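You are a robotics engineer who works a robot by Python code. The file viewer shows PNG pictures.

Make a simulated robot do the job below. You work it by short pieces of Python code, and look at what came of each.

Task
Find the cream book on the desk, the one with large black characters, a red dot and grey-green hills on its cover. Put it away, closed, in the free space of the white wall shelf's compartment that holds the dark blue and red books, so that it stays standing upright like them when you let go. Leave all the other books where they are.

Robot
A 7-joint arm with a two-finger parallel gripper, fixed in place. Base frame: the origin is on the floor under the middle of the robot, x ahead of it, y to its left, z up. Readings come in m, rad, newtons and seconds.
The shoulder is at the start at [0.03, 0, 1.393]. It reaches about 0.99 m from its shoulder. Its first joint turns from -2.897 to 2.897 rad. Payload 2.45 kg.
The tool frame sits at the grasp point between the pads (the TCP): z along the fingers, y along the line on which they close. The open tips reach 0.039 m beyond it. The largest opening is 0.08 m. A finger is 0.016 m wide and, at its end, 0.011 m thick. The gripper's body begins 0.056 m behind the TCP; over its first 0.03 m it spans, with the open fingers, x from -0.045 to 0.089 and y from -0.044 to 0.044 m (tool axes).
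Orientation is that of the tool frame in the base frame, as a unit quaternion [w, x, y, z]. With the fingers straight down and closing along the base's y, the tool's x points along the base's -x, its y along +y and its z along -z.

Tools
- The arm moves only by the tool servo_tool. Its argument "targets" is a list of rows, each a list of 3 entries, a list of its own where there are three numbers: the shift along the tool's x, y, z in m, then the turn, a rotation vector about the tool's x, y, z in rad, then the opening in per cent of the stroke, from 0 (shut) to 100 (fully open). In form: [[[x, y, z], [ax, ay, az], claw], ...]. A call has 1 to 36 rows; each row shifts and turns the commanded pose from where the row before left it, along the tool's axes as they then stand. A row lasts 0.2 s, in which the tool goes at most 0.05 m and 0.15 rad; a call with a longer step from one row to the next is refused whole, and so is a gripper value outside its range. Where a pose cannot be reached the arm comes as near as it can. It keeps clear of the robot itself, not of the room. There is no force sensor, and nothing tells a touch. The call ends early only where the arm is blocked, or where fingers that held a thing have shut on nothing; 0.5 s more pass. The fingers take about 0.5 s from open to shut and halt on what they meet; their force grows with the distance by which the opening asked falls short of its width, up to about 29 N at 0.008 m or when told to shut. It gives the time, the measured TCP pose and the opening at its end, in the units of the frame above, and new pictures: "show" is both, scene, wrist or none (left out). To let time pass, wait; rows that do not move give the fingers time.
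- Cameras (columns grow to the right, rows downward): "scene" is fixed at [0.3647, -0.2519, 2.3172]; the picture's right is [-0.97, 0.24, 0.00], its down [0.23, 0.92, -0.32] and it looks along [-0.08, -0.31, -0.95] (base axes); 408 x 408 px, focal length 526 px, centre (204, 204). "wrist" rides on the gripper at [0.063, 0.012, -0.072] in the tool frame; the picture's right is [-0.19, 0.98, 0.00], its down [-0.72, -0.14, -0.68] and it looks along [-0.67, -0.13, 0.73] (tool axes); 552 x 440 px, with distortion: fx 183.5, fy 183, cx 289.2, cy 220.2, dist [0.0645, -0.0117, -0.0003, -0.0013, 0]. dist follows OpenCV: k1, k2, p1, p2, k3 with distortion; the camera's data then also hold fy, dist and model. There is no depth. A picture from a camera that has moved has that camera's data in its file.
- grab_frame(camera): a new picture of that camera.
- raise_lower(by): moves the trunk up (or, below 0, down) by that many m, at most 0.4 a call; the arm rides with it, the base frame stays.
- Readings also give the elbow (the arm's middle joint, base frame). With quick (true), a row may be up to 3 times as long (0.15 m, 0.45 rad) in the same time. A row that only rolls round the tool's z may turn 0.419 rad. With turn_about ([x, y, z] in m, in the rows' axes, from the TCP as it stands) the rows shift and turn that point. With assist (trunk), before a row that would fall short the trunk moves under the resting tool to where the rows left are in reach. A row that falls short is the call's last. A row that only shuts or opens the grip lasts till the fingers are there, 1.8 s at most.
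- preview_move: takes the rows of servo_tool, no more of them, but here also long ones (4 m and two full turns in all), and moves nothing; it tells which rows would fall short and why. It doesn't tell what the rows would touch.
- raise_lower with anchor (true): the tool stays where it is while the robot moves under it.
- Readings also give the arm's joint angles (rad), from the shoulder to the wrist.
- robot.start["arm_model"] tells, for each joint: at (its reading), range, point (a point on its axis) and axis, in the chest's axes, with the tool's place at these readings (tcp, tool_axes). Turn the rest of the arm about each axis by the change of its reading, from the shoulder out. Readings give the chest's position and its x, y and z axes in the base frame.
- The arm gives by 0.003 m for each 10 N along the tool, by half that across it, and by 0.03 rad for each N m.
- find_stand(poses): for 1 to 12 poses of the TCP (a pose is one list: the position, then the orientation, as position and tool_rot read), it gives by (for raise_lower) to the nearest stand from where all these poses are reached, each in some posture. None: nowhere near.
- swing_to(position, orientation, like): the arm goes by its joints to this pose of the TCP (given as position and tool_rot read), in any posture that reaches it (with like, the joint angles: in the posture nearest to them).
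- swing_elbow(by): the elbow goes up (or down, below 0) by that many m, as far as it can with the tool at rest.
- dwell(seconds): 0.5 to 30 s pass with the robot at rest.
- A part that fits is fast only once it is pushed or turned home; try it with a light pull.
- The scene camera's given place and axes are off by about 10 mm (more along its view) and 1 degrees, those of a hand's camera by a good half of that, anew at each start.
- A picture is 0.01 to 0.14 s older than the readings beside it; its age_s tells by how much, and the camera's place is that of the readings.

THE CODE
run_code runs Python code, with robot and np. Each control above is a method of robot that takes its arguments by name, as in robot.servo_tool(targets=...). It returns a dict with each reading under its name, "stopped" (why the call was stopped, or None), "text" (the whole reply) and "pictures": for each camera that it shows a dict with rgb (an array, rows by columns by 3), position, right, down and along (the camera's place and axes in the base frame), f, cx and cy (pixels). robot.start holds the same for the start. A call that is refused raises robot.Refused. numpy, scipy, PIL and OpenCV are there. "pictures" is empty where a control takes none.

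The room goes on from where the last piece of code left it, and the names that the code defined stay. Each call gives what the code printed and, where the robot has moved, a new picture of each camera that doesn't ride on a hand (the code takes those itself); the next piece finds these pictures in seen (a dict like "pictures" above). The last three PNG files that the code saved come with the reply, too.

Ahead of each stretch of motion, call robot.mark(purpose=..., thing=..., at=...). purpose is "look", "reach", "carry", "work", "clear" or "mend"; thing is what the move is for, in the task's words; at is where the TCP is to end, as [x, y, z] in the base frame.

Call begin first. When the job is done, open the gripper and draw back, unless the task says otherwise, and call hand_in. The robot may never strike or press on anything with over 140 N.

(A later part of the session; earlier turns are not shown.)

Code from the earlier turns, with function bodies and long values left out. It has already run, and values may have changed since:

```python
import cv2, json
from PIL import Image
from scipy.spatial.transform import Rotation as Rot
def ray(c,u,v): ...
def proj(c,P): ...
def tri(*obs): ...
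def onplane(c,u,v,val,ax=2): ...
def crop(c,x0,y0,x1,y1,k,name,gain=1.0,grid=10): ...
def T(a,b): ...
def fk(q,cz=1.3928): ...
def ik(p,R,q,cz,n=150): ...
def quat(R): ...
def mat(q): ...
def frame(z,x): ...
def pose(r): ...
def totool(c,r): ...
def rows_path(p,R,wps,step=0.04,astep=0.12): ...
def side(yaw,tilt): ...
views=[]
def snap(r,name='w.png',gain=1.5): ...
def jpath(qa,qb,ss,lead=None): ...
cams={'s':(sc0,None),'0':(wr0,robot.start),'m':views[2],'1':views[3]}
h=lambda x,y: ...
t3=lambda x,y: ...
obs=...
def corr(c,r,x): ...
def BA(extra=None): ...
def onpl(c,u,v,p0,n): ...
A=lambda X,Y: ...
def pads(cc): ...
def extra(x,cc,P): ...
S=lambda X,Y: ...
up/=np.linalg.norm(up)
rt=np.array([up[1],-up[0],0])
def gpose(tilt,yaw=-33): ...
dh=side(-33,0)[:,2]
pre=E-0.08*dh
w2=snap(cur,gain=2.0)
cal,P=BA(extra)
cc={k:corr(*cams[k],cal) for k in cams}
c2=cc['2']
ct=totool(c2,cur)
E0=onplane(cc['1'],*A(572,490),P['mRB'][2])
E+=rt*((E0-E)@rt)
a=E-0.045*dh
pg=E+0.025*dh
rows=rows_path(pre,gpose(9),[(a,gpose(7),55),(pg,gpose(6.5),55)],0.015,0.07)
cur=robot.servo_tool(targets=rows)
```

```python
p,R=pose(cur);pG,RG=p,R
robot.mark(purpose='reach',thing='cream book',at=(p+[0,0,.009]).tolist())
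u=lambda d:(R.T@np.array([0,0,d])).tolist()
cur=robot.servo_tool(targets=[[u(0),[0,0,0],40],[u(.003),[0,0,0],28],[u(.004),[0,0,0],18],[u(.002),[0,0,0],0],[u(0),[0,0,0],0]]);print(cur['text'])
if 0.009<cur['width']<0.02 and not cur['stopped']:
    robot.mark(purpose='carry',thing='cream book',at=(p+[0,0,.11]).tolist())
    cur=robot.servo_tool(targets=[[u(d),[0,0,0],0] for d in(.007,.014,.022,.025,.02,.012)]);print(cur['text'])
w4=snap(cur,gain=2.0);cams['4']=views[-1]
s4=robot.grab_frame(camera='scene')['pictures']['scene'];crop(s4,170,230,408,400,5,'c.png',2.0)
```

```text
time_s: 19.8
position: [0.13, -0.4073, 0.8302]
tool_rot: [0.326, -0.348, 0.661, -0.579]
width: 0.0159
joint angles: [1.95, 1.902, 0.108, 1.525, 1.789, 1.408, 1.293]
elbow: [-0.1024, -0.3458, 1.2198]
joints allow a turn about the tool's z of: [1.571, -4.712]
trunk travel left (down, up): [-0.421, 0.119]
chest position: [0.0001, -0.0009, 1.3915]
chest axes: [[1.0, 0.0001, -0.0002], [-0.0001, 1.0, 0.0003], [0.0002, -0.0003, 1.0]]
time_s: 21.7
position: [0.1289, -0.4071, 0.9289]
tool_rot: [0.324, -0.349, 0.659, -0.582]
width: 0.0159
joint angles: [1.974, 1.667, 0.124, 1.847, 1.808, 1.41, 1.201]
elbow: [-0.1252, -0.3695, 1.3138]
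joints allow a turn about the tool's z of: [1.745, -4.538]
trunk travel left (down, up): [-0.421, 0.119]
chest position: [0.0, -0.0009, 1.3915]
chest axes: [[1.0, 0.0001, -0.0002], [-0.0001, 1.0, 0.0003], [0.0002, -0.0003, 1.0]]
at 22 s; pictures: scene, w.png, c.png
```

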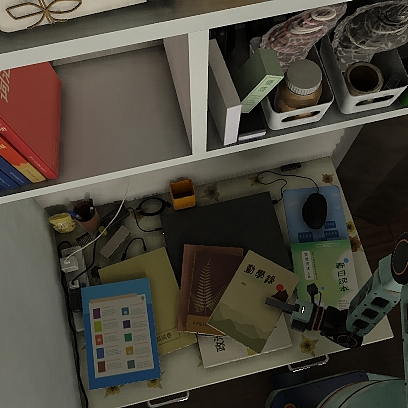

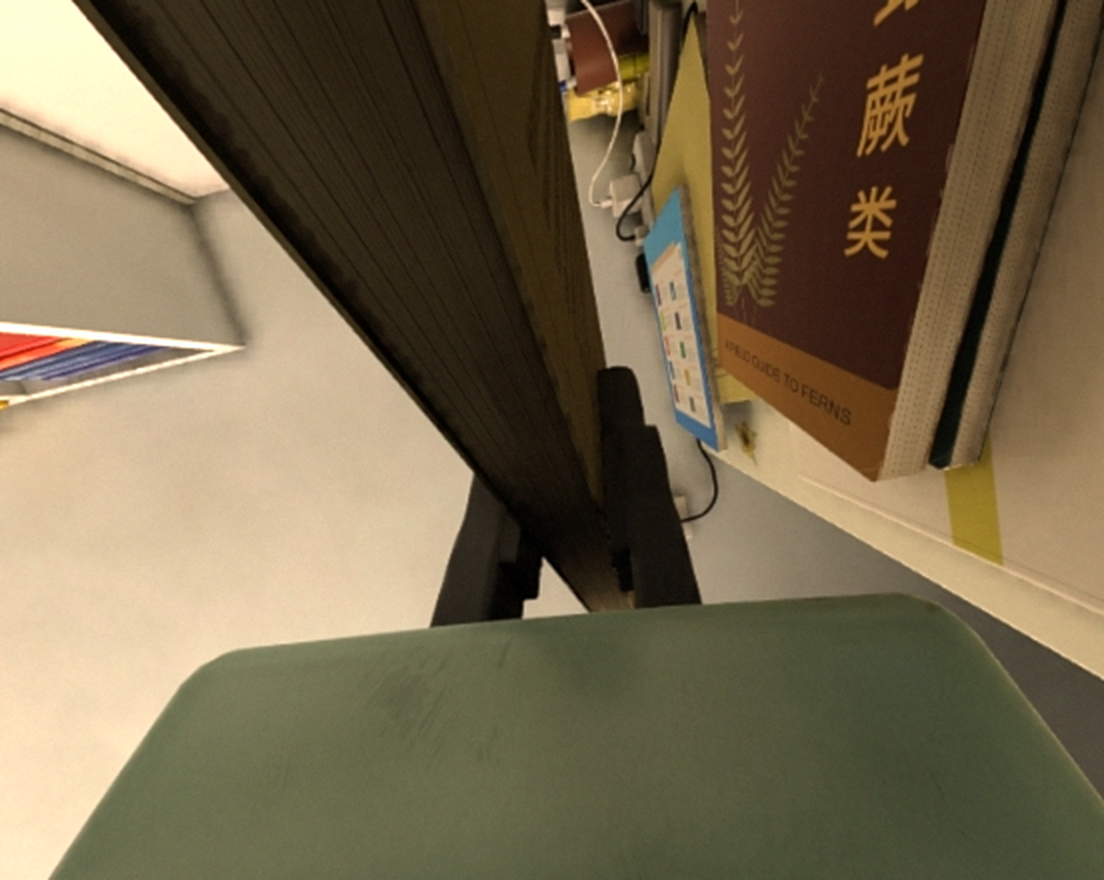

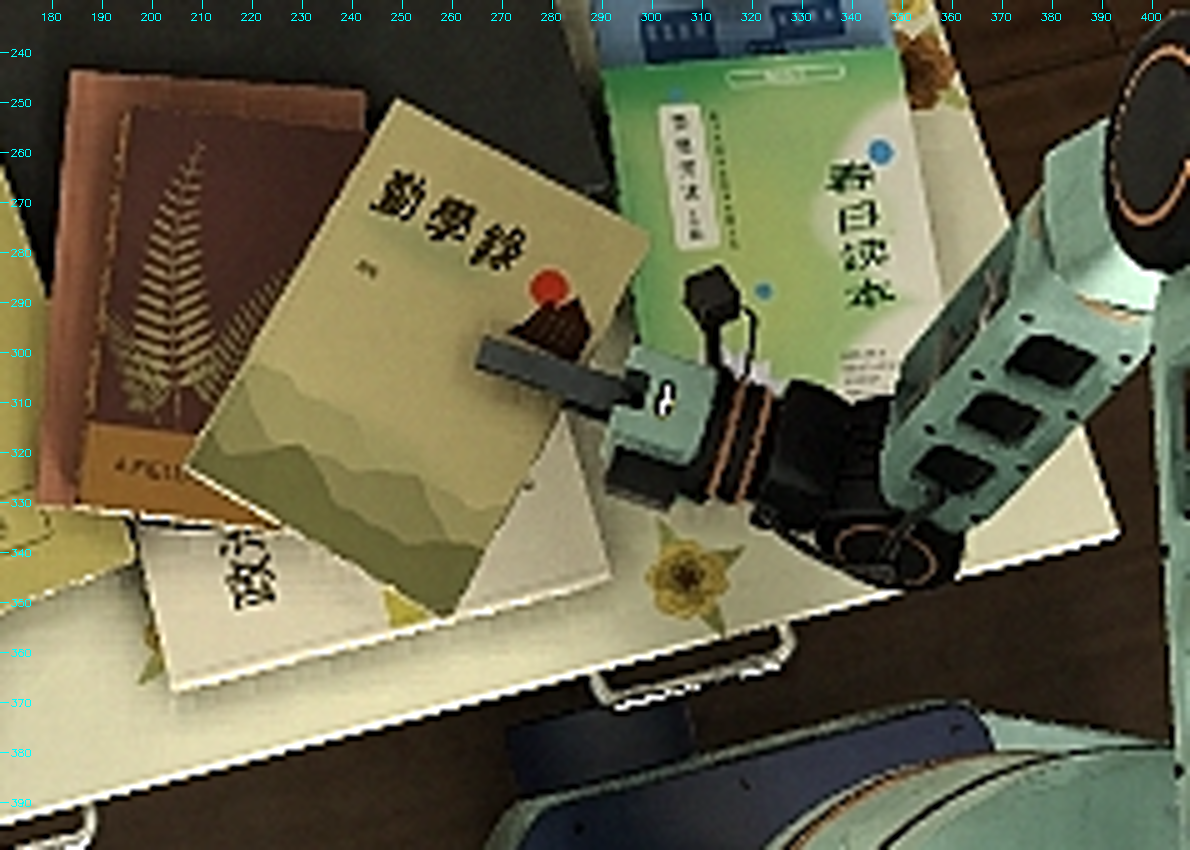

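```python
s4c=corr(s4,None,cal);st=totool(s4c,cur)
C=lambda X,Y:(170+X/5-.5,230+Y/5-.5)
B={n:onplane(st,*C(*a),-0.008,1) for n,a in dict(TL=(398,96),TR=(652,234),BR=(451,619),BL=(185,466)).items()};print(B)
bu=B['TL']-B['BL']+B['TR']-B['BR'];bu/=np.linalg.norm(bu);bf=B['TL']-B['TR']+B['BL']-B['BR'];bf/=np.linalg.norm(bf)
print(np.degrees(np.arctan2(-bu[2],bu[0])),np.degrees(np.arctan2(bf[0],bf[2])))
print({n:RG.T@(P[n]-pG) for n in B})
ct=totool(corr(w4,cur,cal),cur)
for a in [(75,0),(280,250),(470,470),(590,611)]: print(onplane(ct,*h(*a),-.0085,1))
for a in [(420,0),(505,250),(590,495),(636,606)]: print(onplane(ct,*h(*a),.0085,1))
# red book spine edge
def plane(c,a,b):
    o,d1=ray(c,*a);_,d2=ray(c,*b);n=np.cross(d1,d2);return o,n/np.linalg.norm(n)
o,n=plane(cc['s'],t3(174,533),t3(0,343))
for a in [(233,460),(130,590),(25,718)]: print('red',onpl(cc['0'],*h(*a),o,n))
def spose(yaw,ang,lean=0):
    f=np.array([np.cos(np.radians(yaw)),np.sin(np.radians(yaw)),0]);a=np.radians(ang)
    return Rot.from_rotvec(f*np.radians(lean)).as_matrix()@frame(f*np.cos(a)+[0,0,-np.sin(a)],[0,0,1])
def smooth(p,R,p1,R1,n,g,ctrl=None,rot_end=1.0):
    rv=Rot.from_matrix(R.T@R1).as_rotvec();w=[]
    v=np.minimum(1,np.minimum(np.arange(n)+1,n-np.arange(n))/3.5);ss=np.cumsum(v)/v.sum()
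    for s in ss:
        pp=p+(p1-p)*s if ctrl is None else (1-s)**2*p+2*s*(1-s)*np.array(ctrl)+s*s*p1
        w.append((pp,R@Rot.from_rotvec(rv*min(1,s/rot_end)).as_matrix(),g))
    return w
pf=np.array([0.47,-0.42,1.685]);Rf=spose(-98,11.5)
wps=smooth(*pose(cur),pf,Rf,26,0,ctrl=[0.33,-0.38,1.25])
rows=rows_path(*pose(cur),wps,.05,.15)
for pp,RR,_ in wps[::3]:
    cs_=np.array([pp+RR@b for b in B.values()]);print(pp,cs_[:,1].min().round(3),cs_[:,2].max().round(3),np.linalg.norm(pp-.204*RR[:,2]-[.03,0,1.392]).round(3))
print(len(rows),robot.preview_move(targets=rows+rows_path(pf,Rf,[(np.array([.46,-.66,1.66]),spose(-101,11.5),0)],.05))['text'])
```

```text
{'TL': array([ 0.1231, -0.008 ,  0.0999]), 'TR': array([ 0.0894, -0.008 , -0.0508]), 'BR': array([-0.1335, -0.008 , -0.0064]), 'BL': array([-0.1025, -0.008 ,  0.1467])}
11.504829330965672 12.030119710669442
{'TL': array([ 0.1253, -0.0121,  0.1057]), 'TR': array([ 0.0909,  0.0025, -0.0462]), 'BR': array([-0.1322,  0.    , -0.0007]), 'BL': array([-0.1036, -0.0175,  0.1502])}
[ 0.0704 -0.0085 -0.0458]
[ 0.0601 -0.0085 -0.0444]
[ 0.0326 -0.0085 -0.0392]
[-0.054  -0.0085 -0.0217]
[ 0.0662  0.0085 -0.0562]
[ 0.0602  0.0085 -0.0557]
[ 0.0418  0.0085 -0.0532]
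[-0.0079  0.0085 -0.0408]
red [ 0.3033 -0.2136  1.7935]
red [ 0.27   -0.1465  1.8449]
red [ 0.2696 -0.1454  1.8485]
[ 0.1338 -0.4064  0.9367] -0.564 0.951 0.525
[ 0.1747 -0.4017  1.0048] -0.56 1.035 0.442
[ 0.2234 -0.3979  1.0923] -0.556 1.142 0.356
[ 0.27   -0.3962  1.1835] -0.551 1.251 0.305
[ 0.3147 -0.3968  1.2785] -0.548 1.36 0.306
[ 0.3574 -0.3995  1.3772] -0.544 1.469 0.356
[ 0.3981 -0.4045  1.4796] -0.542 1.578 0.436
[ 0.4367 -0.4116  1.5857] -0.542 1.686 0.528
[ 0.4666 -0.419   1.6744] -0.542 1.774 0.607
26 would fall short: row 10, 11, 12, 13, 14, 15, 16, 17, 18, 19, 20, 21, 22, 23, 24, 25, 26, 27, 28, 29, 30, 31 (row 10: joint 4, 5 at its end (1 is at the shoulder); short by 0.022 m and 0.052 rad; another posture of the arm reaches the last pose; with assist the robot looks for a place from which the rows are in reach)
at 22 s; pictures: scene
```

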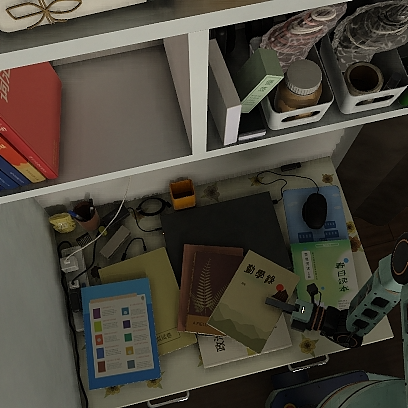

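```python
for a in [(174,533),(0,343)]: print('red s',onplane(cc['s'],*t3(*a),-.6255,1))
for a in [(233,460),(130,590),(25,718)]: print('red w',onplane(cc['0'],*h(*a),-.6255,1))
qa=np.array(cur['joint angles'])
pin=np.array([.46,-.66,1.66]);Rin=spose(-101,11.4)
pf=np.array([0.47,-0.43,1.68]);Rf=spose(-98,11.4)
for seed in ([0.9,0.2,0.3,1.8,1.5,-1,1.3],[1.3,0.6,0.9,1.8,1.2,-1.3,1.5],[0.3,0.3,-0.5,1.8,1.9,-0.8,1.5],[0,0.9,-1.2,1.8,2,-0.2,1.5]):
    qf,e=ik(pf,Rf,seed,1.392);print('qf',qf,e)
    for s in np.linspace(0,1,9)[1:-1]:
        pp,RR,pts,_=fk(qa+(qf-qa)*s);cs_=np.array([pp+RR@b for b in B.values()])
        d=(pf-pose(cur)[0]);d/=np.linalg.norm(d);o=pp-pf
        print('  ',pp.round(2),RR[:,2].round(2),RR[:,0].round(2),cs_[:,0].max().round(2),cs_[:,1].min().round(2),cs_[:,2].max().round(2),round(np.linalg.norm(o-d*(o@d)),2))
for ctrl in ([0.45,-0.5,1.2],[0.55,-0.45,1.15],[0.4,-0.6,1.2],[0.6,-0.5,1.1]):
  for re in (0.5,0.75,1.0):
    wps=smooth(*pose(cur),pf,Rf,28,0,ctrl=ctrl,rot_end=re)
    rows=rows_path(*pose(cur),wps+[(pin,Rin,0)],.1,.3)
    print(ctrl,re,round(min(np.linalg.norm(pp-.204*RR[:,2]-[.03,0,1.392]) for pp,RR,_ in wps),2),robot.preview_move(targets=rows)['text'].split('(',1)[-1][:110])
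```

```text
red s [ 0.5098 -0.6255  1.5122]
red s [ 0.5261 -0.6255  1.7315]
red w [ 0.511  -0.6255  1.5123]
red w [ 0.5285 -0.6255  1.6708]
red w [ 0.5364 -0.6255  1.7693]
qf [ 0.7532  0.2923  0.3748  1.5361  1.6078 -1.3063  1.7655] 2.544703036214276e-05
   [ 0.17 -0.46  0.94] [ 0.87 -0.32 -0.36] [-0.31 -0.95  0.09] 0.34 -0.6 0.97 0.06
   [ 0.22 -0.51  0.97] [ 0.77 -0.2  -0.61] [-0.1  -0.97  0.2 ] 0.35 -0.65 1.02 0.12
   [ 0.27 -0.56  1.02] [ 0.58 -0.22 -0.78] [ 0.06 -0.95  0.31] 0.35 -0.69 1.09 0.17
   [ 0.32 -0.6   1.11] [ 0.38 -0.36 -0.85] [ 0.16 -0.88  0.45] 0.39 -0.74 1.19 0.21
   [ 0.38 -0.62  1.23] [ 0.21 -0.57 -0.79] [ 0.22 -0.77  0.61] 0.44 -0.76 1.32 0.22
   [ 0.44 -0.59  1.37] [ 0.08 -0.77 -0.63] [ 0.2  -0.61  0.77] 0.48 -0.74 1.47 0.2
   [ 0.47 -0.53  1.53] [-0.03 -0.91 -0.41] [ 0.12 -0.41  0.9 ] 0.49 -0.67 1.63 0.12
qf [ 1.2096  0.4335  1.04    1.5361  1.3891 -1.5334  1.7489] 3.139267860136653e-05
   [ 0.19 -0.46  0.95] [ 0.89 -0.34 -0.31] [-0.33 -0.94  0.07] 0.36 -0.61 0.98 0.07
   [ 0.24 -0.51  0.98] [ 0.82 -0.22 -0.52] [-0.14 -0.97  0.18] 0.38 -0.65 1.03 0.13
   [ 0.3  -0.56  1.04] [ 0.67 -0.21 -0.71] [ 0.01 -0.96  0.3 ] 0.4 -0.69 1.11 0.18
   [ 0.35 -0.59  1.13] [ 0.49 -0.33 -0.81] [ 0.11 -0.89  0.43] 0.42 -0.73 1.21 0.21
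   [ 0.4  -0.61  1.24] [ 0.3  -0.53 -0.79] [ 0.16 -0.79  0.59] 0.45 -0.76 1.34 0.22
   [ 0.44 -0.59  1.38] [ 0.14 -0.74 -0.66] [ 0.15 -0.64  0.75] 0.48 -0.74 1.48 0.2
   [ 0.47 -0.53  1.53] [ 0.   -0.9  -0.44] [ 0.09 -0.44  0.9 ] 0.49 -0.68 1.64 0.12
qf [ 0.0874  0.3027 -0.4782  1.5362  1.8196 -1.1017  1.734 ] 8.908455895093629e-06
   [ 0.16 -0.44  0.92] [ 0.85 -0.28 -0.44] [-0.26 -0.96  0.1 ] 0.32 -0.59 0.96 0.05
   [ 0.19 -0.49  0.93] [ 0.68 -0.16 -0.72] [-0.   -0.98  0.21] 0.29 -0.63 1.0 0.1
   [ 0.23 -0.55  0.99] [ 0.43 -0.23 -0.87] [ 0.19 -0.92  0.33] 0.31 -0.69 1.07 0.16
   [ 0.3  -0.61  1.09] [ 0.23 -0.43 -0.88] [ 0.31 -0.82  0.48] 0.37 -0.75 1.18 0.21
   [ 0.38 -0.62  1.23] [ 0.1  -0.66 -0.74] [ 0.35 -0.68  0.65] 0.44 -0.77 1.33 0.23
   [ 0.45 -0.59  1.39] [ 0.02 -0.84 -0.54] [ 0.31 -0.5   0.81] 0.5 -0.73 1.49 0.19
   [ 0.48 -0.52  1.55] [-0.05 -0.94 -0.33] [ 0.18 -0.33  0.93] 0.51 -0.65 1.65 0.11
qf [-0.3936  0.5414 -1.263   1.5365  2.2429 -0.808   1.5567] 2.3821074931255815e-05
   [ 0.14 -0.42  0.89] [ 0.82 -0.27 -0.51] [-0.24 -0.96  0.11] 0.29 -0.57 0.94 0.03
   [ 0.14 -0.48  0.9 ] [ 0.58 -0.17 -0.8 ] [ 0.04 -0.97  0.23] 0.23 -0.62 0.97 0.08
   [ 0.18 -0.56  0.97] [ 0.3  -0.28 -0.91] [ 0.25 -0.9   0.36] 0.24 -0.7 1.05 0.16
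   [ 0.25 -0.63  1.09] [ 0.1  -0.52 -0.85] [ 0.39 -0.76  0.52] 0.32 -0.77 1.18 0.22
   [ 0.35 -0.65  1.24] [ 0.01 -0.76 -0.65] [ 0.43 -0.59  0.68] 0.41 -0.79 1.34 0.24
   [ 0.44 -0.6   1.41] [-0.02 -0.9  -0.43] [ 0.37 -0.4   0.84] 0.49 -0.74 1.51 0.2
   [ 0.48 -0.52  1.57] [-0.07 -0.97 -0.25] [ 0.2  -0.26  0.94] 0.51 -0.65 1.66 0.11
[0.45, -0.5, 1.2] 0.5 0.39 row 8: joint 2, 5 at its end (1 is at the shoulder); short by 0.012 m and 0.035 rad; another posture of the ar
[0.45, -0.5, 1.2] 0.75 0.39 row 9: joint 5 at its end (1 is at the shoulder); short by 0.017 m and 0.052 rad; another posture of the arm r
[0.45, -0.5, 1.2] 1.0 0.39 row 10: joint 5 at its end (1 is at the shoulder); short by 0.012 m and 0.035 rad; another posture of the arm 
[0.55, -0.45, 1.15] 0.5 0.41 row 9: joint 2, 5 at its end (1 is at the shoulder); short by 0.02 m and 0.087 rad; another posture of the arm
[0.55, -0.45, 1.15] 0.75 0.41 row 9: joint 5 at its end (1 is at the shoulder); short by 0.011 m and 0.035 rad; another posture of the arm r
[0.55, -0.45, 1.15] 1.0 0.4 row 10: joint 5 at its end (1 is at the shoulder); short by 0.021 m and 0.052 rad; another posture of the arm 
[0.4, -0.6, 1.2] 0.5 0.41 row 8: joint 5 at its end (1 is at the shoulder); short by 0.026 m and 0.122 rad; another posture of the arm r
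[0.4, -0.6, 1.2] 0.75 0.41 row 9: joint 5 at its end (1 is at the shoulder); short by 0.008 m and 0.017 rad; another posture of the arm r
[0.4, -0.6, 1.2] 1.0 0.41 row 11: joint 5 at its end (1 is at the shoulder); short by 0.031 m and 0.07 rad; another posture of the arm r
[0.6, -0.5, 1.1] 0.5 0.44 row 9: joint 2, 5 at its end (1 is at the shoulder); short by 0.022 m and 0.087 rad; another posture of the ar
[0.6, -0.5, 1.1] 0.75 0.44 row 9: joint 2, 5 at its end (1 is at the shoulder); short by 0.009 m and 0.035 rad; another posture of the ar
[0.6, -0.5, 1.1] 1.0 0.44 row 10: joint 5 at its end (1 is at the shoulder); short by 0.02 m and 0.035 rad; another posture of the arm r
at 22 s; pictures: scene
```

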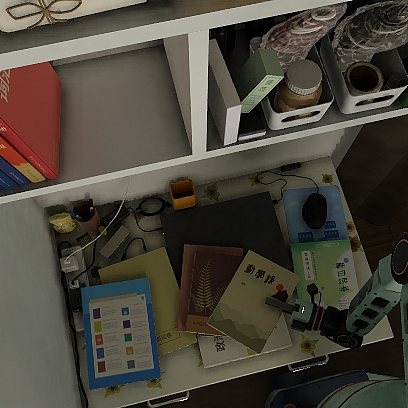

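```python
from scipy.interpolate import CubicSpline
def ext(pp,RR): 
    c=np.array([pp+RR@b for b in B.values()]);return c.min(0),c.max(0)
cands=[]
for seedm,seedf in (([1.1,0.6,0.1,2.0,1.7,-.7,1.5],[0.75,0.3,0.37,1.54,1.6,-1.3,1.76]),([1.5,0.7,0.6,2.0,1.6,-.9,1.5],[1.2,0.43,1.04,1.54,1.39,-1.53,1.75]),([0.6,0.6,-0.5,2.0,2,-.5,1.5],[0.09,0.3,-0.48,1.54,1.82,-1.1,1.73]),([0.3,0.8,-0.9,2.0,2.3,-.4,1.3],[-0.39,0.54,-1.26,1.54,2.24,-0.8,1.56])):
  for zz in (-.75,-.55):
    qf,_=ik(pf,Rf,seedf,1.392)
    qm,e=ik(np.array([0.38,-0.47,1.27]),frame([0.3,-0.6,zz],[0.1,-0.72,0.68]),seedm,1.392)
    qn,e2=ik(np.array([0.45,-0.43,1.5]),frame([0.05,-0.88,zz*.6],[0.05,-0.45,0.88]),(qm+qf)/2,1.392)
    sp=CubicSpline([0,.6,.82,1],[qa,qm,qn,qf],bc_type='natural')
    wps=[(*fk(q,1.392)[:2],0) for q in sp(np.linspace(0,1,31)[1:])]
    rows=rows_path(*pose(cur),wps+[(pin,Rin,0)],.1,.3)
    cands.append(sp)
    print(qm.round(2),round(e+e2,3),len(rows),min(ext(a,b)[0][2] for a,b,_ in wps).round(3),min(ext(a,b)[0][1] for a,b,_ in wps if ext(a,b)[1][2]>1.44).round(3),robot.preview_move(targets=rows)['text'].split('(',1)[-1][:110])
```

```text
[ 1.16  0.53  0.34  2.11  0.93 -0.36  2.54] 0.0 33 0.909 -0.618 every row is in reach
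[ 1.24  0.57  0.44  2.18  0.64 -0.58  2.79] 0.0 33 0.879 -0.61 every row is in reach
[ 1.51  0.66  0.79  2.11  1.08 -0.57  2.24] 0.0 33 0.929 -0.618 every row is in reach
[ 1.55  0.71  0.82  2.18  0.77 -0.74  2.49] 0.0 33 0.913 -0.612 every row is in reach
[ 0.12  0.75 -0.95  2.11  2.17  0.39  1.71] 0.0 33 0.841 -0.598 every row is in reach
[ 1.02  0.53  0.18  2.18  0.52 -0.51  3.  ] 0.0 33 0.865 -0.608 every row is in reach
[ 0.27  0.64 -0.75  2.11  2.39  0.27  1.39] 0.0 33 0.896 -0.602 every row is in reach
[-0.    0.9  -1.1   2.18  2.51  0.57  1.53] 0.0 33 0.863 -0.606 every row is in reach
at 22 s; pictures: scene
```

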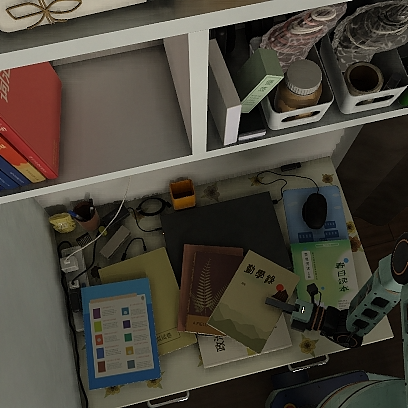

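```python
pf=np.array([0.475,-0.44,1.675]);Rf=spose(-100,11.4)
def carry(zz,seedm,seedf,n=30):
    qf,_=ik(pf,Rf,seedf,1.392)
    qm,e=ik(np.array([0.40,-0.45,1.25]),frame([0.4,-0.55,zz],[0.05,-0.75,0.65]),seedm,1.392)
    qn,e2=ik(np.array([0.47,-0.405,1.5]),frame([0.1,-0.88,zz*.55],[0.05,-0.4,0.9]),(qm+qf)/2,1.392)
    sp=CubicSpline([0,.58,.82,1],[qa,qm,qn,qf],bc_type='natural')
    ss=np.linspace(0,1,200);F=[fk(q,1.392)[:2] for q in sp(ss)]
    L=np.r_[0,np.cumsum([np.hypot(np.linalg.norm(b[0]-a[0]),.3*Rot.from_matrix(a[1].T@b[1]).magnitude()) for a,b in zip(F,F[1:])])]
    v=np.minimum(1,np.minimum(np.arange(n)+1,n-np.arange(n))/3.5);t=np.cumsum(v)/v.sum()
    dp=pose(cur)[0]-F[0][0]
    return [(fk(sp(s),1.392)[0]+dp*(1-s),fk(sp(s),1.392)[1],0) for s in np.interp(t*L[-1],L,ss)]
for zz in (-.75,-.6):
    wps=carry(zz,[1.5,0.7,0.6,2.0,1.6,-.9,1.5],[1.2,0.43,1.04,1.54,1.39,-1.53,1.75])
    rows=rows_path(*pose(cur),wps,.05,.15)
    for pp,RR,_ in wps[1::2]: print(pp.round(3),RR[:,2].round(2),RR[:,0].round(2),*[a.round(2) for a in ext(pp,RR)])
    print(len(rows),robot.preview_move(targets=rows+rows_path(pf,Rf,[(pin,Rin,0)],.05))['text'])
```

```text
[ 0.151 -0.402  0.94 ] [ 0.88 -0.45 -0.13] [-0.46 -0.88 -0.08] [ 0.07 -0.56  0.92] [ 0.33 -0.28  0.96]
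[ 0.194 -0.384  0.963] [ 0.96 -0.23 -0.19] [-0.26 -0.95 -0.2 ] [ 0.12 -0.52  0.93] [ 0.36 -0.26  1.  ]
[ 0.232 -0.359  0.988] [ 0.95  0.03 -0.3 ] [-0.05 -0.96 -0.28] [ 0.18 -0.48  0.93] [ 0.38 -0.23  1.03]
[ 0.258 -0.341  1.011] [ 0.84  0.23 -0.49] [ 0.09 -0.95 -0.29] [ 0.23 -0.44  0.93] [ 0.38 -0.21  1.06]
[ 0.278 -0.35   1.036] [ 0.67  0.24 -0.71] [ 0.14 -0.97 -0.19] [ 0.26 -0.45  0.95] [ 0.37 -0.22  1.07]
[ 0.303 -0.381  1.072] [ 0.54  0.07 -0.84] [ 0.15 -0.99  0.01] [ 0.29 -0.5   0.95] [ 0.38 -0.25  1.12]
[ 0.334 -0.413  1.121] [ 0.47 -0.14 -0.87] [ 0.13 -0.96  0.23] [ 0.32 -0.54  0.97] [ 0.4  -0.28  1.19]
[ 0.367 -0.438  1.18 ] [ 0.43 -0.35 -0.83] [ 0.1  -0.89  0.44] [ 0.36 -0.58  1.02] [ 0.43 -0.31  1.26]
[ 0.399 -0.45   1.248] [ 0.4  -0.54 -0.74] [ 0.07 -0.79  0.61] [ 0.39 -0.6   1.08] [ 0.46 -0.34  1.34]
[ 0.427 -0.447  1.322] [ 0.33 -0.69 -0.64] [ 0.05 -0.66  0.75] [ 0.42 -0.6   1.15] [ 0.48 -0.35  1.42]
[ 0.449 -0.429  1.4  ] [ 0.24 -0.81 -0.54] [ 0.04 -0.54  0.84] [ 0.45 -0.57  1.24] [ 0.49 -0.35  1.5 ]
[ 0.466 -0.408  1.481] [ 0.13 -0.89 -0.44] [ 0.05 -0.44  0.9 ] [ 0.47 -0.55  1.32] [ 0.49 -0.34  1.58]
[ 0.48  -0.409  1.567] [ 0.02 -0.94 -0.34] [ 0.03 -0.34  0.94] [ 0.48 -0.54  1.42] [ 0.49 -0.36  1.67]
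[ 0.48  -0.429  1.642] [-0.1  -0.97 -0.24] [-0.01 -0.24  0.97] [ 0.47 -0.56  1.51] [ 0.49 -0.39  1.74]
[ 0.475 -0.44   1.675] [-0.17 -0.97 -0.2 ] [-0.03 -0.19  0.98] [ 0.46 -0.56  1.55] [ 0.49 -0.41  1.78]
Traceback (most recent call last):
  File "code21", line 17, in <module>
    print(len(rows),robot.preview_move(targets=rows+rows_path(pf,Rf,[(pin,Rin,0)],.05))['text'])
                    ~~~~~~~~~~~~~~~~~~^^^^^^^^^^^^^^^^^^^^^^^^^^^^^^^^^^^^^^^^^^^^^^^^^
Refused: the rows must be a list of 1 to 36 entries
at 22 s; pictures: none, as the robot has not moved
```

```python
def arc(ctrl,bump,yawb,n=28,pk=1.0):
    p,R=pose(cur);rv=Rot.from_matrix(R.T@Rf).as_rotvec();w=[]
    v=np.minimum(1,np.minimum(np.arange(n)+1,n-np.arange(n))/3.5);ss=np.cumsum(v)/v.sum()
    for s in ss:
        pp=(1-s)**2*p+2*s*(1-s)*np.array(ctrl)+s*s*pf
        RR=R@Rot.from_rotvec(rv*s).as_matrix();ax=np.cross([0,0,1],RR[:,2]);ax/=np.linalg.norm(ax);b=np.sin(np.pi*min(s,1)**pk)
        w.append((pp,Rot.from_rotvec([0,0,np.radians(yawb)*b]).as_matrix()@Rot.from_rotvec(ax*np.radians(bump)*b).as_matrix()@RR,0))
    return w
for ctrl in ([0.40,-0.42,1.25],[0.50,-0.41,1.2]):
  for bump,yawb,pk in ((30,0,.8),(40,0,.8),(30,20,.8),(40,20,.8),(50,0,.8),(50,20,.8),(45,30,.7)):
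    wps=arc(ctrl,bump,yawb,28,pk);rows=rows_path(*pose(cur),wps+[(pin,Rin,0)],.1,.3)
    print(ctrl,bump,yawb,round(min(np.linalg.norm(pp-.204*RR[:,2]-[.03,0,1.392]) for pp,RR,_ in wps),3),min(ext(a,b)[0][2] for a,b,_ in wps).round(3),min(ext(a,b)[0][1] for a,b,_ in wps if ext(a,b)[1][2]>1.44).round(3),robot.preview_move(targets=rows)['text'].split('(',1)[-1][:90])
```

```text
[0.4, -0.42, 1.25] 30 0 0.363 0.919 -0.585 every row is in reach
[0.4, -0.42, 1.25] 40 0 0.375 0.913 -0.587 every row is in reach
[0.4, -0.42, 1.25] 30 20 0.382 0.919 -0.586 every row is in reach
[0.4, -0.42, 1.25] 40 20 0.394 0.913 -0.588 every row is in reach
[0.4, -0.42, 1.25] 50 0 0.386 0.905 -0.588 every row is in reach
[0.4, -0.42, 1.25] 50 20 0.403 0.905 -0.59 every row is in reach
[0.4, -0.42, 1.25] 45 30 0.417 0.899 -0.588 every row is in reach
[0.5, -0.41, 1.2] 30 0 0.383 0.916 -0.581 every row is in reach
[0.5, -0.41, 1.2] 40 0 0.392 0.907 -0.583 every row is in reach
[0.5, -0.41, 1.2] 30 20 0.4 0.916 -0.582 every row is in reach
[0.5, -0.41, 1.2] 40 20 0.409 0.907 -0.585 every row is in reach
[0.5, -0.41, 1.2] 50 0 0.399 0.897 -0.585 every row is in reach
[0.5, -0.41, 1.2] 50 20 0.415 0.897 -0.587 every row is in reach
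[0.5, -0.41, 1.2] 45 30 0.431 0.892 -0.584 every row is in reach
at 22 s; pictures: scene
```

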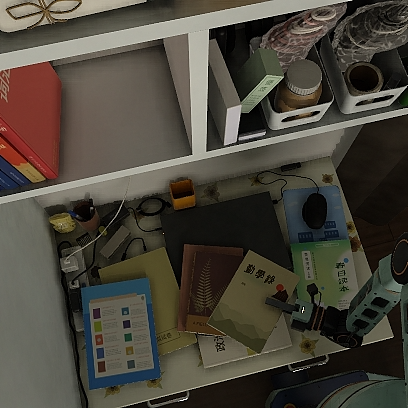

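```python
pf=np.array([0.475,-0.42,1.68]);Rf=spose(-101,11.4)
wps=arc([0.48,-0.385,1.22],36,15,32,.8);rows=rows_path(*pose(cur),wps,.05,.15)
pv=robot.preview_move(targets=rows+rows_path(pf,Rf,[(np.array([.479,-.66,1.65]),Rf,0)],.1))['text']
ymin=min(ext(a,b)[0][1] for a,b,_ in wps if ext(a,b)[1][2]>1.42);print(len(rows),pv,ymin)
if pv.startswith('every') and ymin>-.572:
    robot.mark(purpose='carry',thing='cream book',at=[.479,-.66,1.65])
    cur=robot.servo_tool(targets=rows);print(cur['text'])
    w5=snap(cur,gain=1.6);cams['5']=views[-1]
    s5=robot.grab_frame(camera='scene')['pictures']['scene'];crop(s5,0,0,408,408,3,'c.png',1.5,20)
```

```text
32 every row is in reach -0.5635639347073663
time_s: 28.5
position: [0.471, -0.419, 1.6839]
tool_rot: [-0.483, -0.493, 0.6, -0.406]
width: 0.0159
joint angles: [0.049, 0.314, -0.506, 1.515, 1.855, -1.157, 1.735]
elbow: [0.1858, -0.0273, 1.7677]
joints allow a turn about the tool's z of: [1.222, -4.712]
trunk travel left (down, up): [-0.421, 0.119]
chest position: [0.0001, 0.0002, 1.3933]
chest axes: [[1.0, 0.0001, -0.0004], [-0.0001, 1.0, 0.0001], [0.0004, -0.0001, 1.0]]
at 29 s; pictures: scene, w.png, c.png
```

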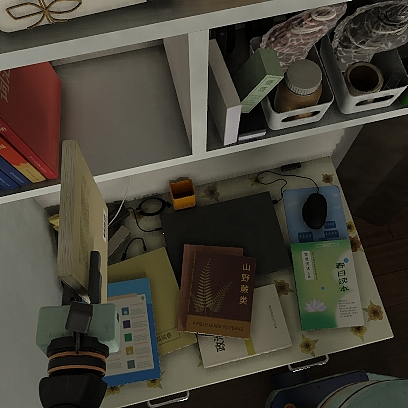

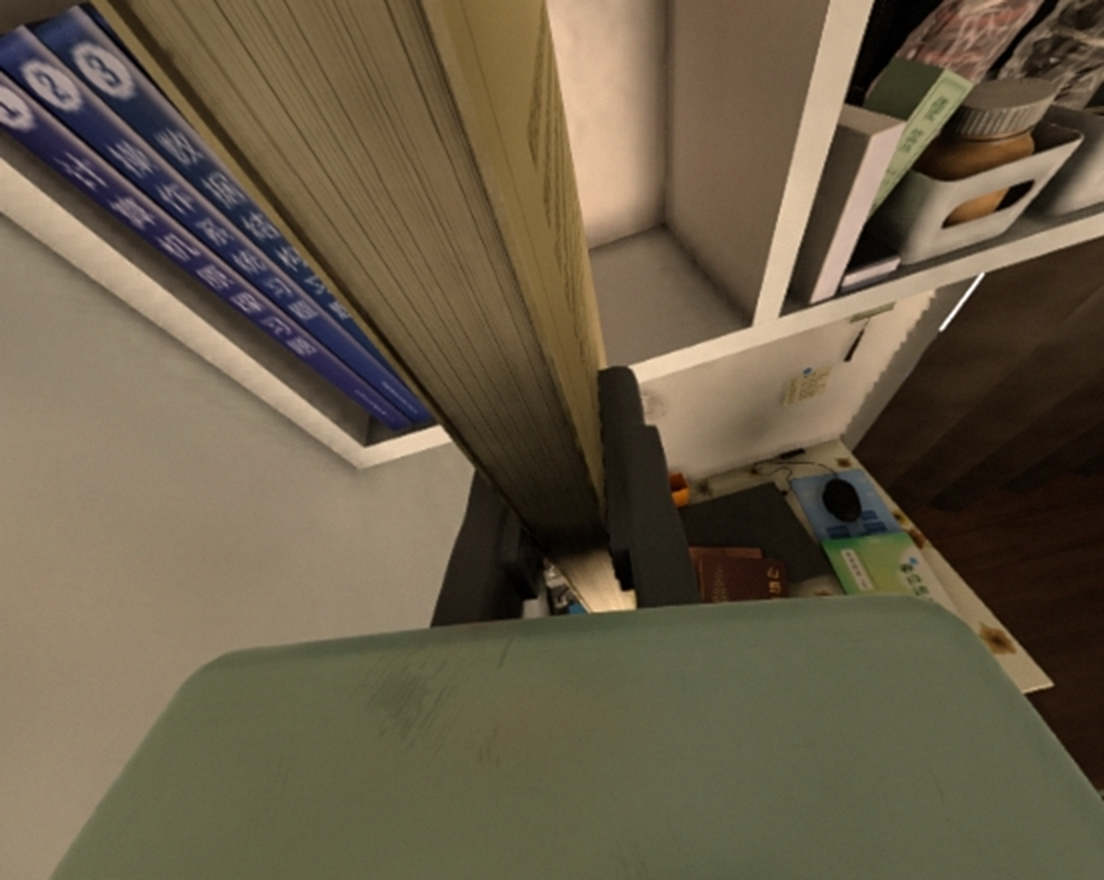

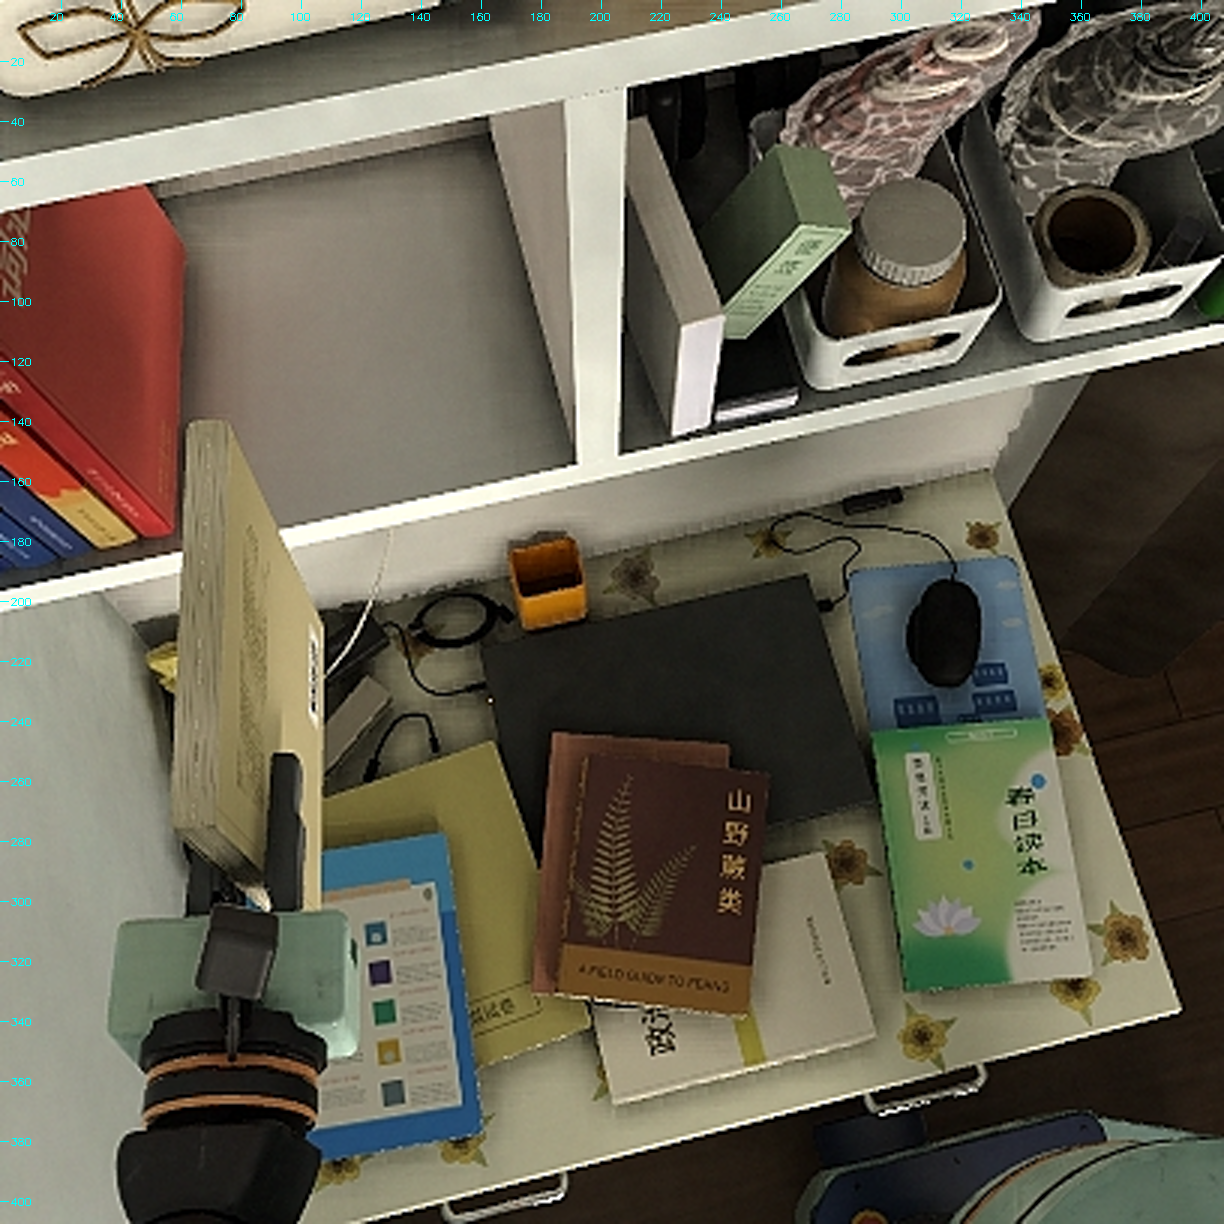

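```python
r5=cur
obs['shelfC']['5']=h(753,325)
obs['shelfC2']={'s':t3(620,455),'5':h(779,316)}
obs['shelfBack']={'s':t3(495,138),'5':h(664,223)}
obs['lav1']={'s':t3(681,323),'5':h(871,135)};obs['lav2']={'s':t3(724,314),'5':h(906,122)}
obs['lav3']={'s':t3(672,436),'5':h(809,304)};obs['gbox']={'s':t3(851,228),'5':h(974,85)}
obs['deskFR']={'s':t3(1181,1010),'5':h(1053,686)};obs['greenTL']={'s':t3(873,731),'5':h(822,541)}
obs['shelfOut']={'5':h(358,469),'4':h(246,348),'2':h(212,344),'3':h(188,361)}
def extra2(x,cc,P):
    st=totool(cc['s'],r5)
    a=onplane(st,*t3(226,420),.0082,1);b=onplane(st,*t3(214,825),.0082,1)
    o=[extra(x,cc,P)]
    for n,y,uv in (('TL',-.0082,(187,421)),('TL',.0082,(226,420)),('TR',-.0082,(172,826)),('TR',.0082,(214,825))):
        o.append((proj(st,[B[n][0],y,B[n][2]])[0]-t3(*uv))/1.5)
    o.append(np.array([P['shelfC'][2]-P[k][2] for k in('shelfC2','shelfBack','lav3')])/.003)
    return np.concatenate(o)
import io,contextlib
buf=io.StringIO()
with contextlib.redirect_stdout(buf): cal,P=BA(extra2)
print('\n'.join(l for l in buf.getvalue().split('\n') if not l.startswith(('blue','pink','white','m','dot'))))
cc={k:corr(*cams[k],cal) for k in cams}
p,R=pose(cur)
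print('floor edge',[onplane(cc['5'],*h(*a),P['shelfC'][1],1) for a in ((364,447),(440,425),(630,366),(753,325),(1100,211))])
print('scene edge',[onplane(cc['s'],*t3(*a),P['shelfC'][2]) for a in ((0,590),(170,553),(577,464),(1200,326))])
print('top',[onplane(cc['s'],*t3(*a),P['shelfC'][1],1) for a in ((0,210),(565,100))])
im=crop(s5,40,125,130,315,6,'a.png',1.5)
for n in B:
  for y in(-.0082,.0082):
    u_,v_=proj(cc['s'],p+R@[B[n][0],y,B[n][2]])[0];cv2.circle(im,(int((u_-40+.5)*6),int((v_-125+.5)*6)),3,(255,0,0),-1)
Image.fromarray(im).save('a.png')
print({n:p+R@[B[n][0],0,B[n][2]] for n in B},R)
ct=totool(cc['5'],cur)
for a in [(100,0),(280,250),(470,470),(590,611)]: print(onplane(ct,*h(*a),-.0085,1))
Image.fromarray(np.clip(np.concatenate([w4['rgb'][:320,20:360]*4.0,w5['rgb'][:320,20:360]*2.0],1),0,255).astype(np.uint8)).resize((1360,640),Image.LANCZOS).save('b.png')
```

```text
cal [ 0.0003  0.0006 -0.0026 -0.0028  0.0043 -0.0005 -0.0011  0.0066  0.0134
 -0.0088  0.0085  0.0001] 
sd [0.0009 0.0002 0.0011 0.0011 0.0013 0.0018 0.0018 0.0025 0.0033 0.0015
 0.0014 0.0024] rms 1.0072166372524385
TL [ 0.1523 -0.5754  0.81  ] [0.0023 0.0033 0.0087] [0.4, 0.7, 0.5]
TR [ 0.041  -0.4639  0.8128] [0.0034 0.0024 0.0086] [0.3, 0.2]
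BR [ 0.2022 -0.2963  0.8237] [0.0015 0.001  0.0011] [0.4, 1.4, 1.9, 0.8, 0.7]
BL [ 0.3155 -0.4035  0.8233] [0.0016 0.0011 0.0015] [0.4, 1.3, 1.0, 0.3]
greenBL [ 0.0373 -0.3298  0.7651] [0.0009 0.0009 0.0004] [1.1, 0.4, 0.2]
flower [ 0.0347 -0.2863  0.7511] [0.001  0.001  0.0005] [0.9, 0.5, 0.1]
plug [ 0.6758 -0.134   0.8424] [0.0027 0.0018 0.0023] [0.5, 0.8, 0.7, 0.5]
redF [ 0.5177 -0.629   1.5087] [0.0012 0.0022 0.0023] [0.2, 0.2]
redB [ 0.4829 -0.8056  1.5099] [0.002 0.004 0.003] [1.0, 1.0]
shelfC [ 0.2884 -0.6166  1.5084] [0.001  0.0017 0.0019] [0.2, 0.7, 0.8]
shelfC2 [ 0.2637 -0.6166  1.5099] [0.0016 0.0021 0.0026] [0.4, 0.5]
shelfBack [ 0.2874 -0.8432  1.5094] [0.0019 0.0035 0.0026] [0.4, 1.8]
lav1 [ 0.2315 -0.6236  1.6334] [0.0016 0.0018 0.0015] [0.2, 0.1]
lav2 [ 0.2094 -0.6234  1.6337] [0.0018 0.0018 0.0015] [0.2, 0.2]
lav3 [ 0.2317 -0.6222  1.5077] [0.0018 0.0021 0.0025] [0.5, 0.5]
gbox [ 0.1295 -0.6617  1.624 ] [0.0022 0.0019 0.0016] [0.1, 0.1]
deskFR [-0.2261 -0.2512  0.7318] [0.0052 0.0018 0.0112] [0.1, 0.1]
greenTL [-0.0074 -0.5922  0.7554] [0.0053 0.0038 0.0172] [0.3, 0.5]
shelfOut [ 0.6994 -0.6142  1.4864] [0.001  0.0015 0.0014] [0.4, 0.6, 0.7, 0.8]

floor edge [array([ 0.6772, -0.6166,  1.5101]), array([ 0.602 , -0.6166,  1.5087]), array([ 0.4088, -0.6166,  1.5086]), array([ 0.2888, -0.6166,  1.5105]), array([-0.0111, -0.6166,  1.5117])]
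scene edge [array([ 0.6165, -0.6179,  1.5084]), array([ 0.522 , -0.6175,  1.5084]), array([ 0.2884, -0.6169,  1.5084]), array([-0.0903, -0.617 ,  1.5084])]
top [array([ 0.4988, -0.6166,  1.8365]), array([ 0.2879, -0.6166,  1.8345])]
{'TL': array([ 0.4472, -0.5396,  1.784 ]), 'TR': array([ 0.4758, -0.3879,  1.7818]), 'BR': array([ 0.4786, -0.3863,  1.5546]), 'BL': array([ 0.4497, -0.5398,  1.5536])} [[-0.0484 -0.9826 -0.1791]
 [-0.1992  0.1852 -0.9623]
 [ 0.9788 -0.0109 -0.2047]]
[ 0.0708 -0.0085 -0.0447]
[ 0.0595 -0.0085 -0.0444]
[ 0.029  -0.0085 -0.0381]
[-0.0723 -0.0085 -0.016 ]
at 29 s; pictures: a.png, b.png
```

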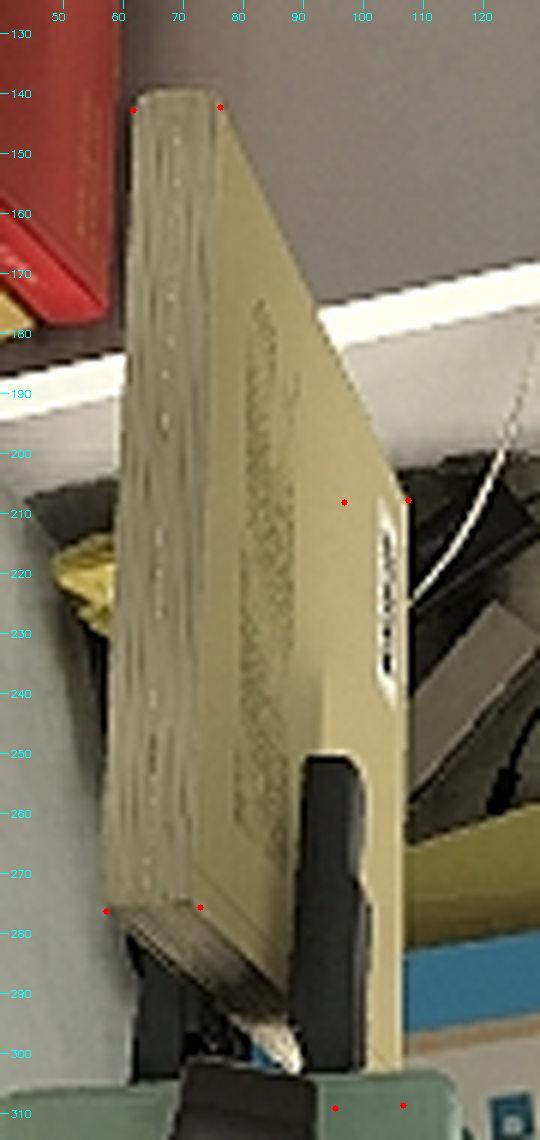

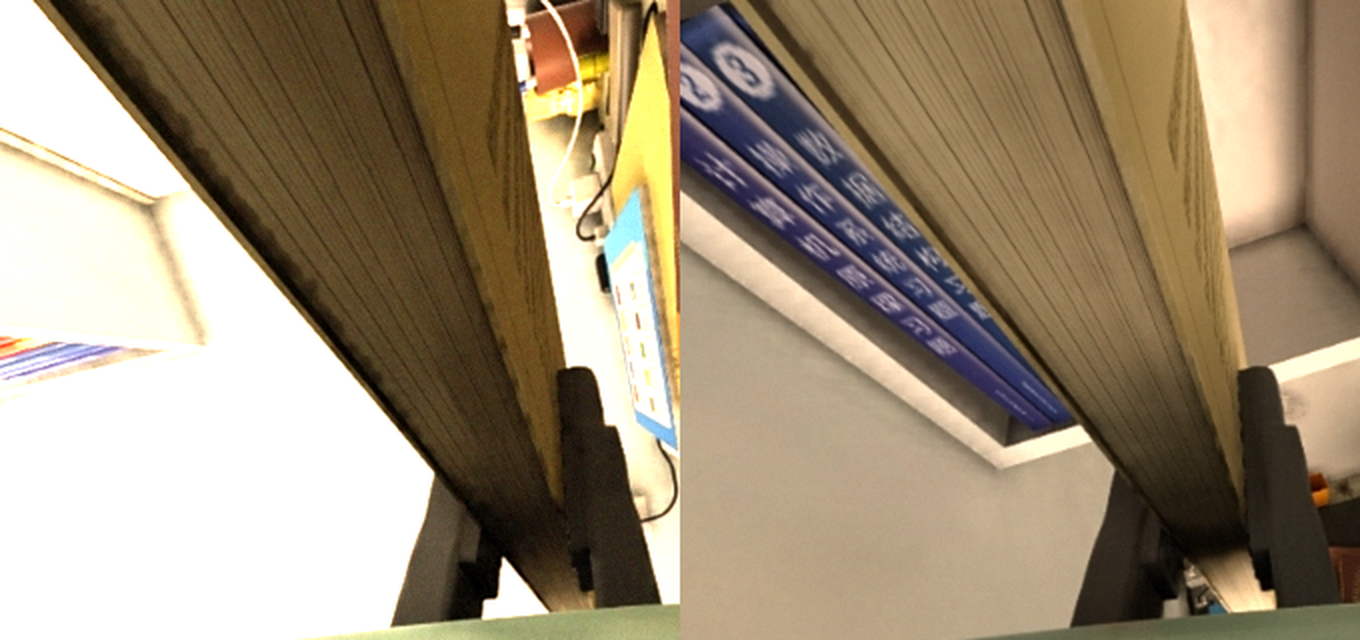

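```python
f=P['redB']-P['redF'];f[2]=0;f/=np.linalg.norm(f);nn=np.array([f[1],-f[0],0]);yaw=np.degrees(np.arctan2(f[1],f[0]));print(f,nn,yaw)
pt=P['redF']+0.036*f+0.025*nn;pt[2]=1.639;Rt=spose(yaw,11.5);print(pt)
ph=pt+[0,0,.011]
wps=smooth(*pose(cur),ph,Rt,13,0,ctrl=pt-0.07*f+0.006*nn+[0,0,.025],rot_end=.5)
rows=rows_path(*pose(cur),wps,.05,.15);pv=robot.preview_move(targets=rows)['text'];print(pv)
if pv.startswith('every'):
    robot.mark(purpose='carry',thing='cream book',at=pt.tolist())
    cur=robot.servo_tool(targets=rows);print(cur['text'])
    w6=snap(cur,gain=1.6);cams['6']=views[-1]
    s6=robot.grab_frame(camera='scene')['pictures']['scene'];crop(s6,0,0,220,220,5,'c.png',1.5,20)
    p,R=pose(cur);print({n:p+R@[B[n][0],0,B[n][2]] for n in B},R)
```

```text
[-0.1936 -0.9811  0.    ] [-0.9811  0.1936  0.    ] -101.16573513528489
[ 0.4863 -0.6595  1.639 ]
every row is in reach
time_s: 32.3
position: [0.4828, -0.6603, 1.6504]
tool_rot: [-0.492, -0.49, 0.595, -0.403]
width: 0.0159
joint angles: [0.571, 0.759, -0.422, 0.887, 2.084, -0.883, 1.443]
elbow: [0.2781, -0.1759, 1.6635]
joints allow a turn about the tool's z of: [1.745, -4.363]
trunk travel left (down, up): [-0.421, 0.119]
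chest position: [0.0002, -0.0001, 1.3933]
chest axes: [[1.0, 0.0001, -0.0005], [-0.0001, 1.0, 0.0003], [0.0005, -0.0003, 1.0]]
{'TL': array([ 0.4595, -0.7795,  1.7523]), 'TR': array([ 0.4894, -0.6281,  1.7478]), 'BR': array([ 0.4886, -0.6292,  1.5206]), 'BL': array([ 0.4583, -0.7825,  1.5219])} [[-0.0343 -0.981  -0.1908]
 [-0.1868  0.1939 -0.9631]
 [ 0.9818  0.0026 -0.1899]]
at 32 s; pictures: scene, w.png, c.png
```

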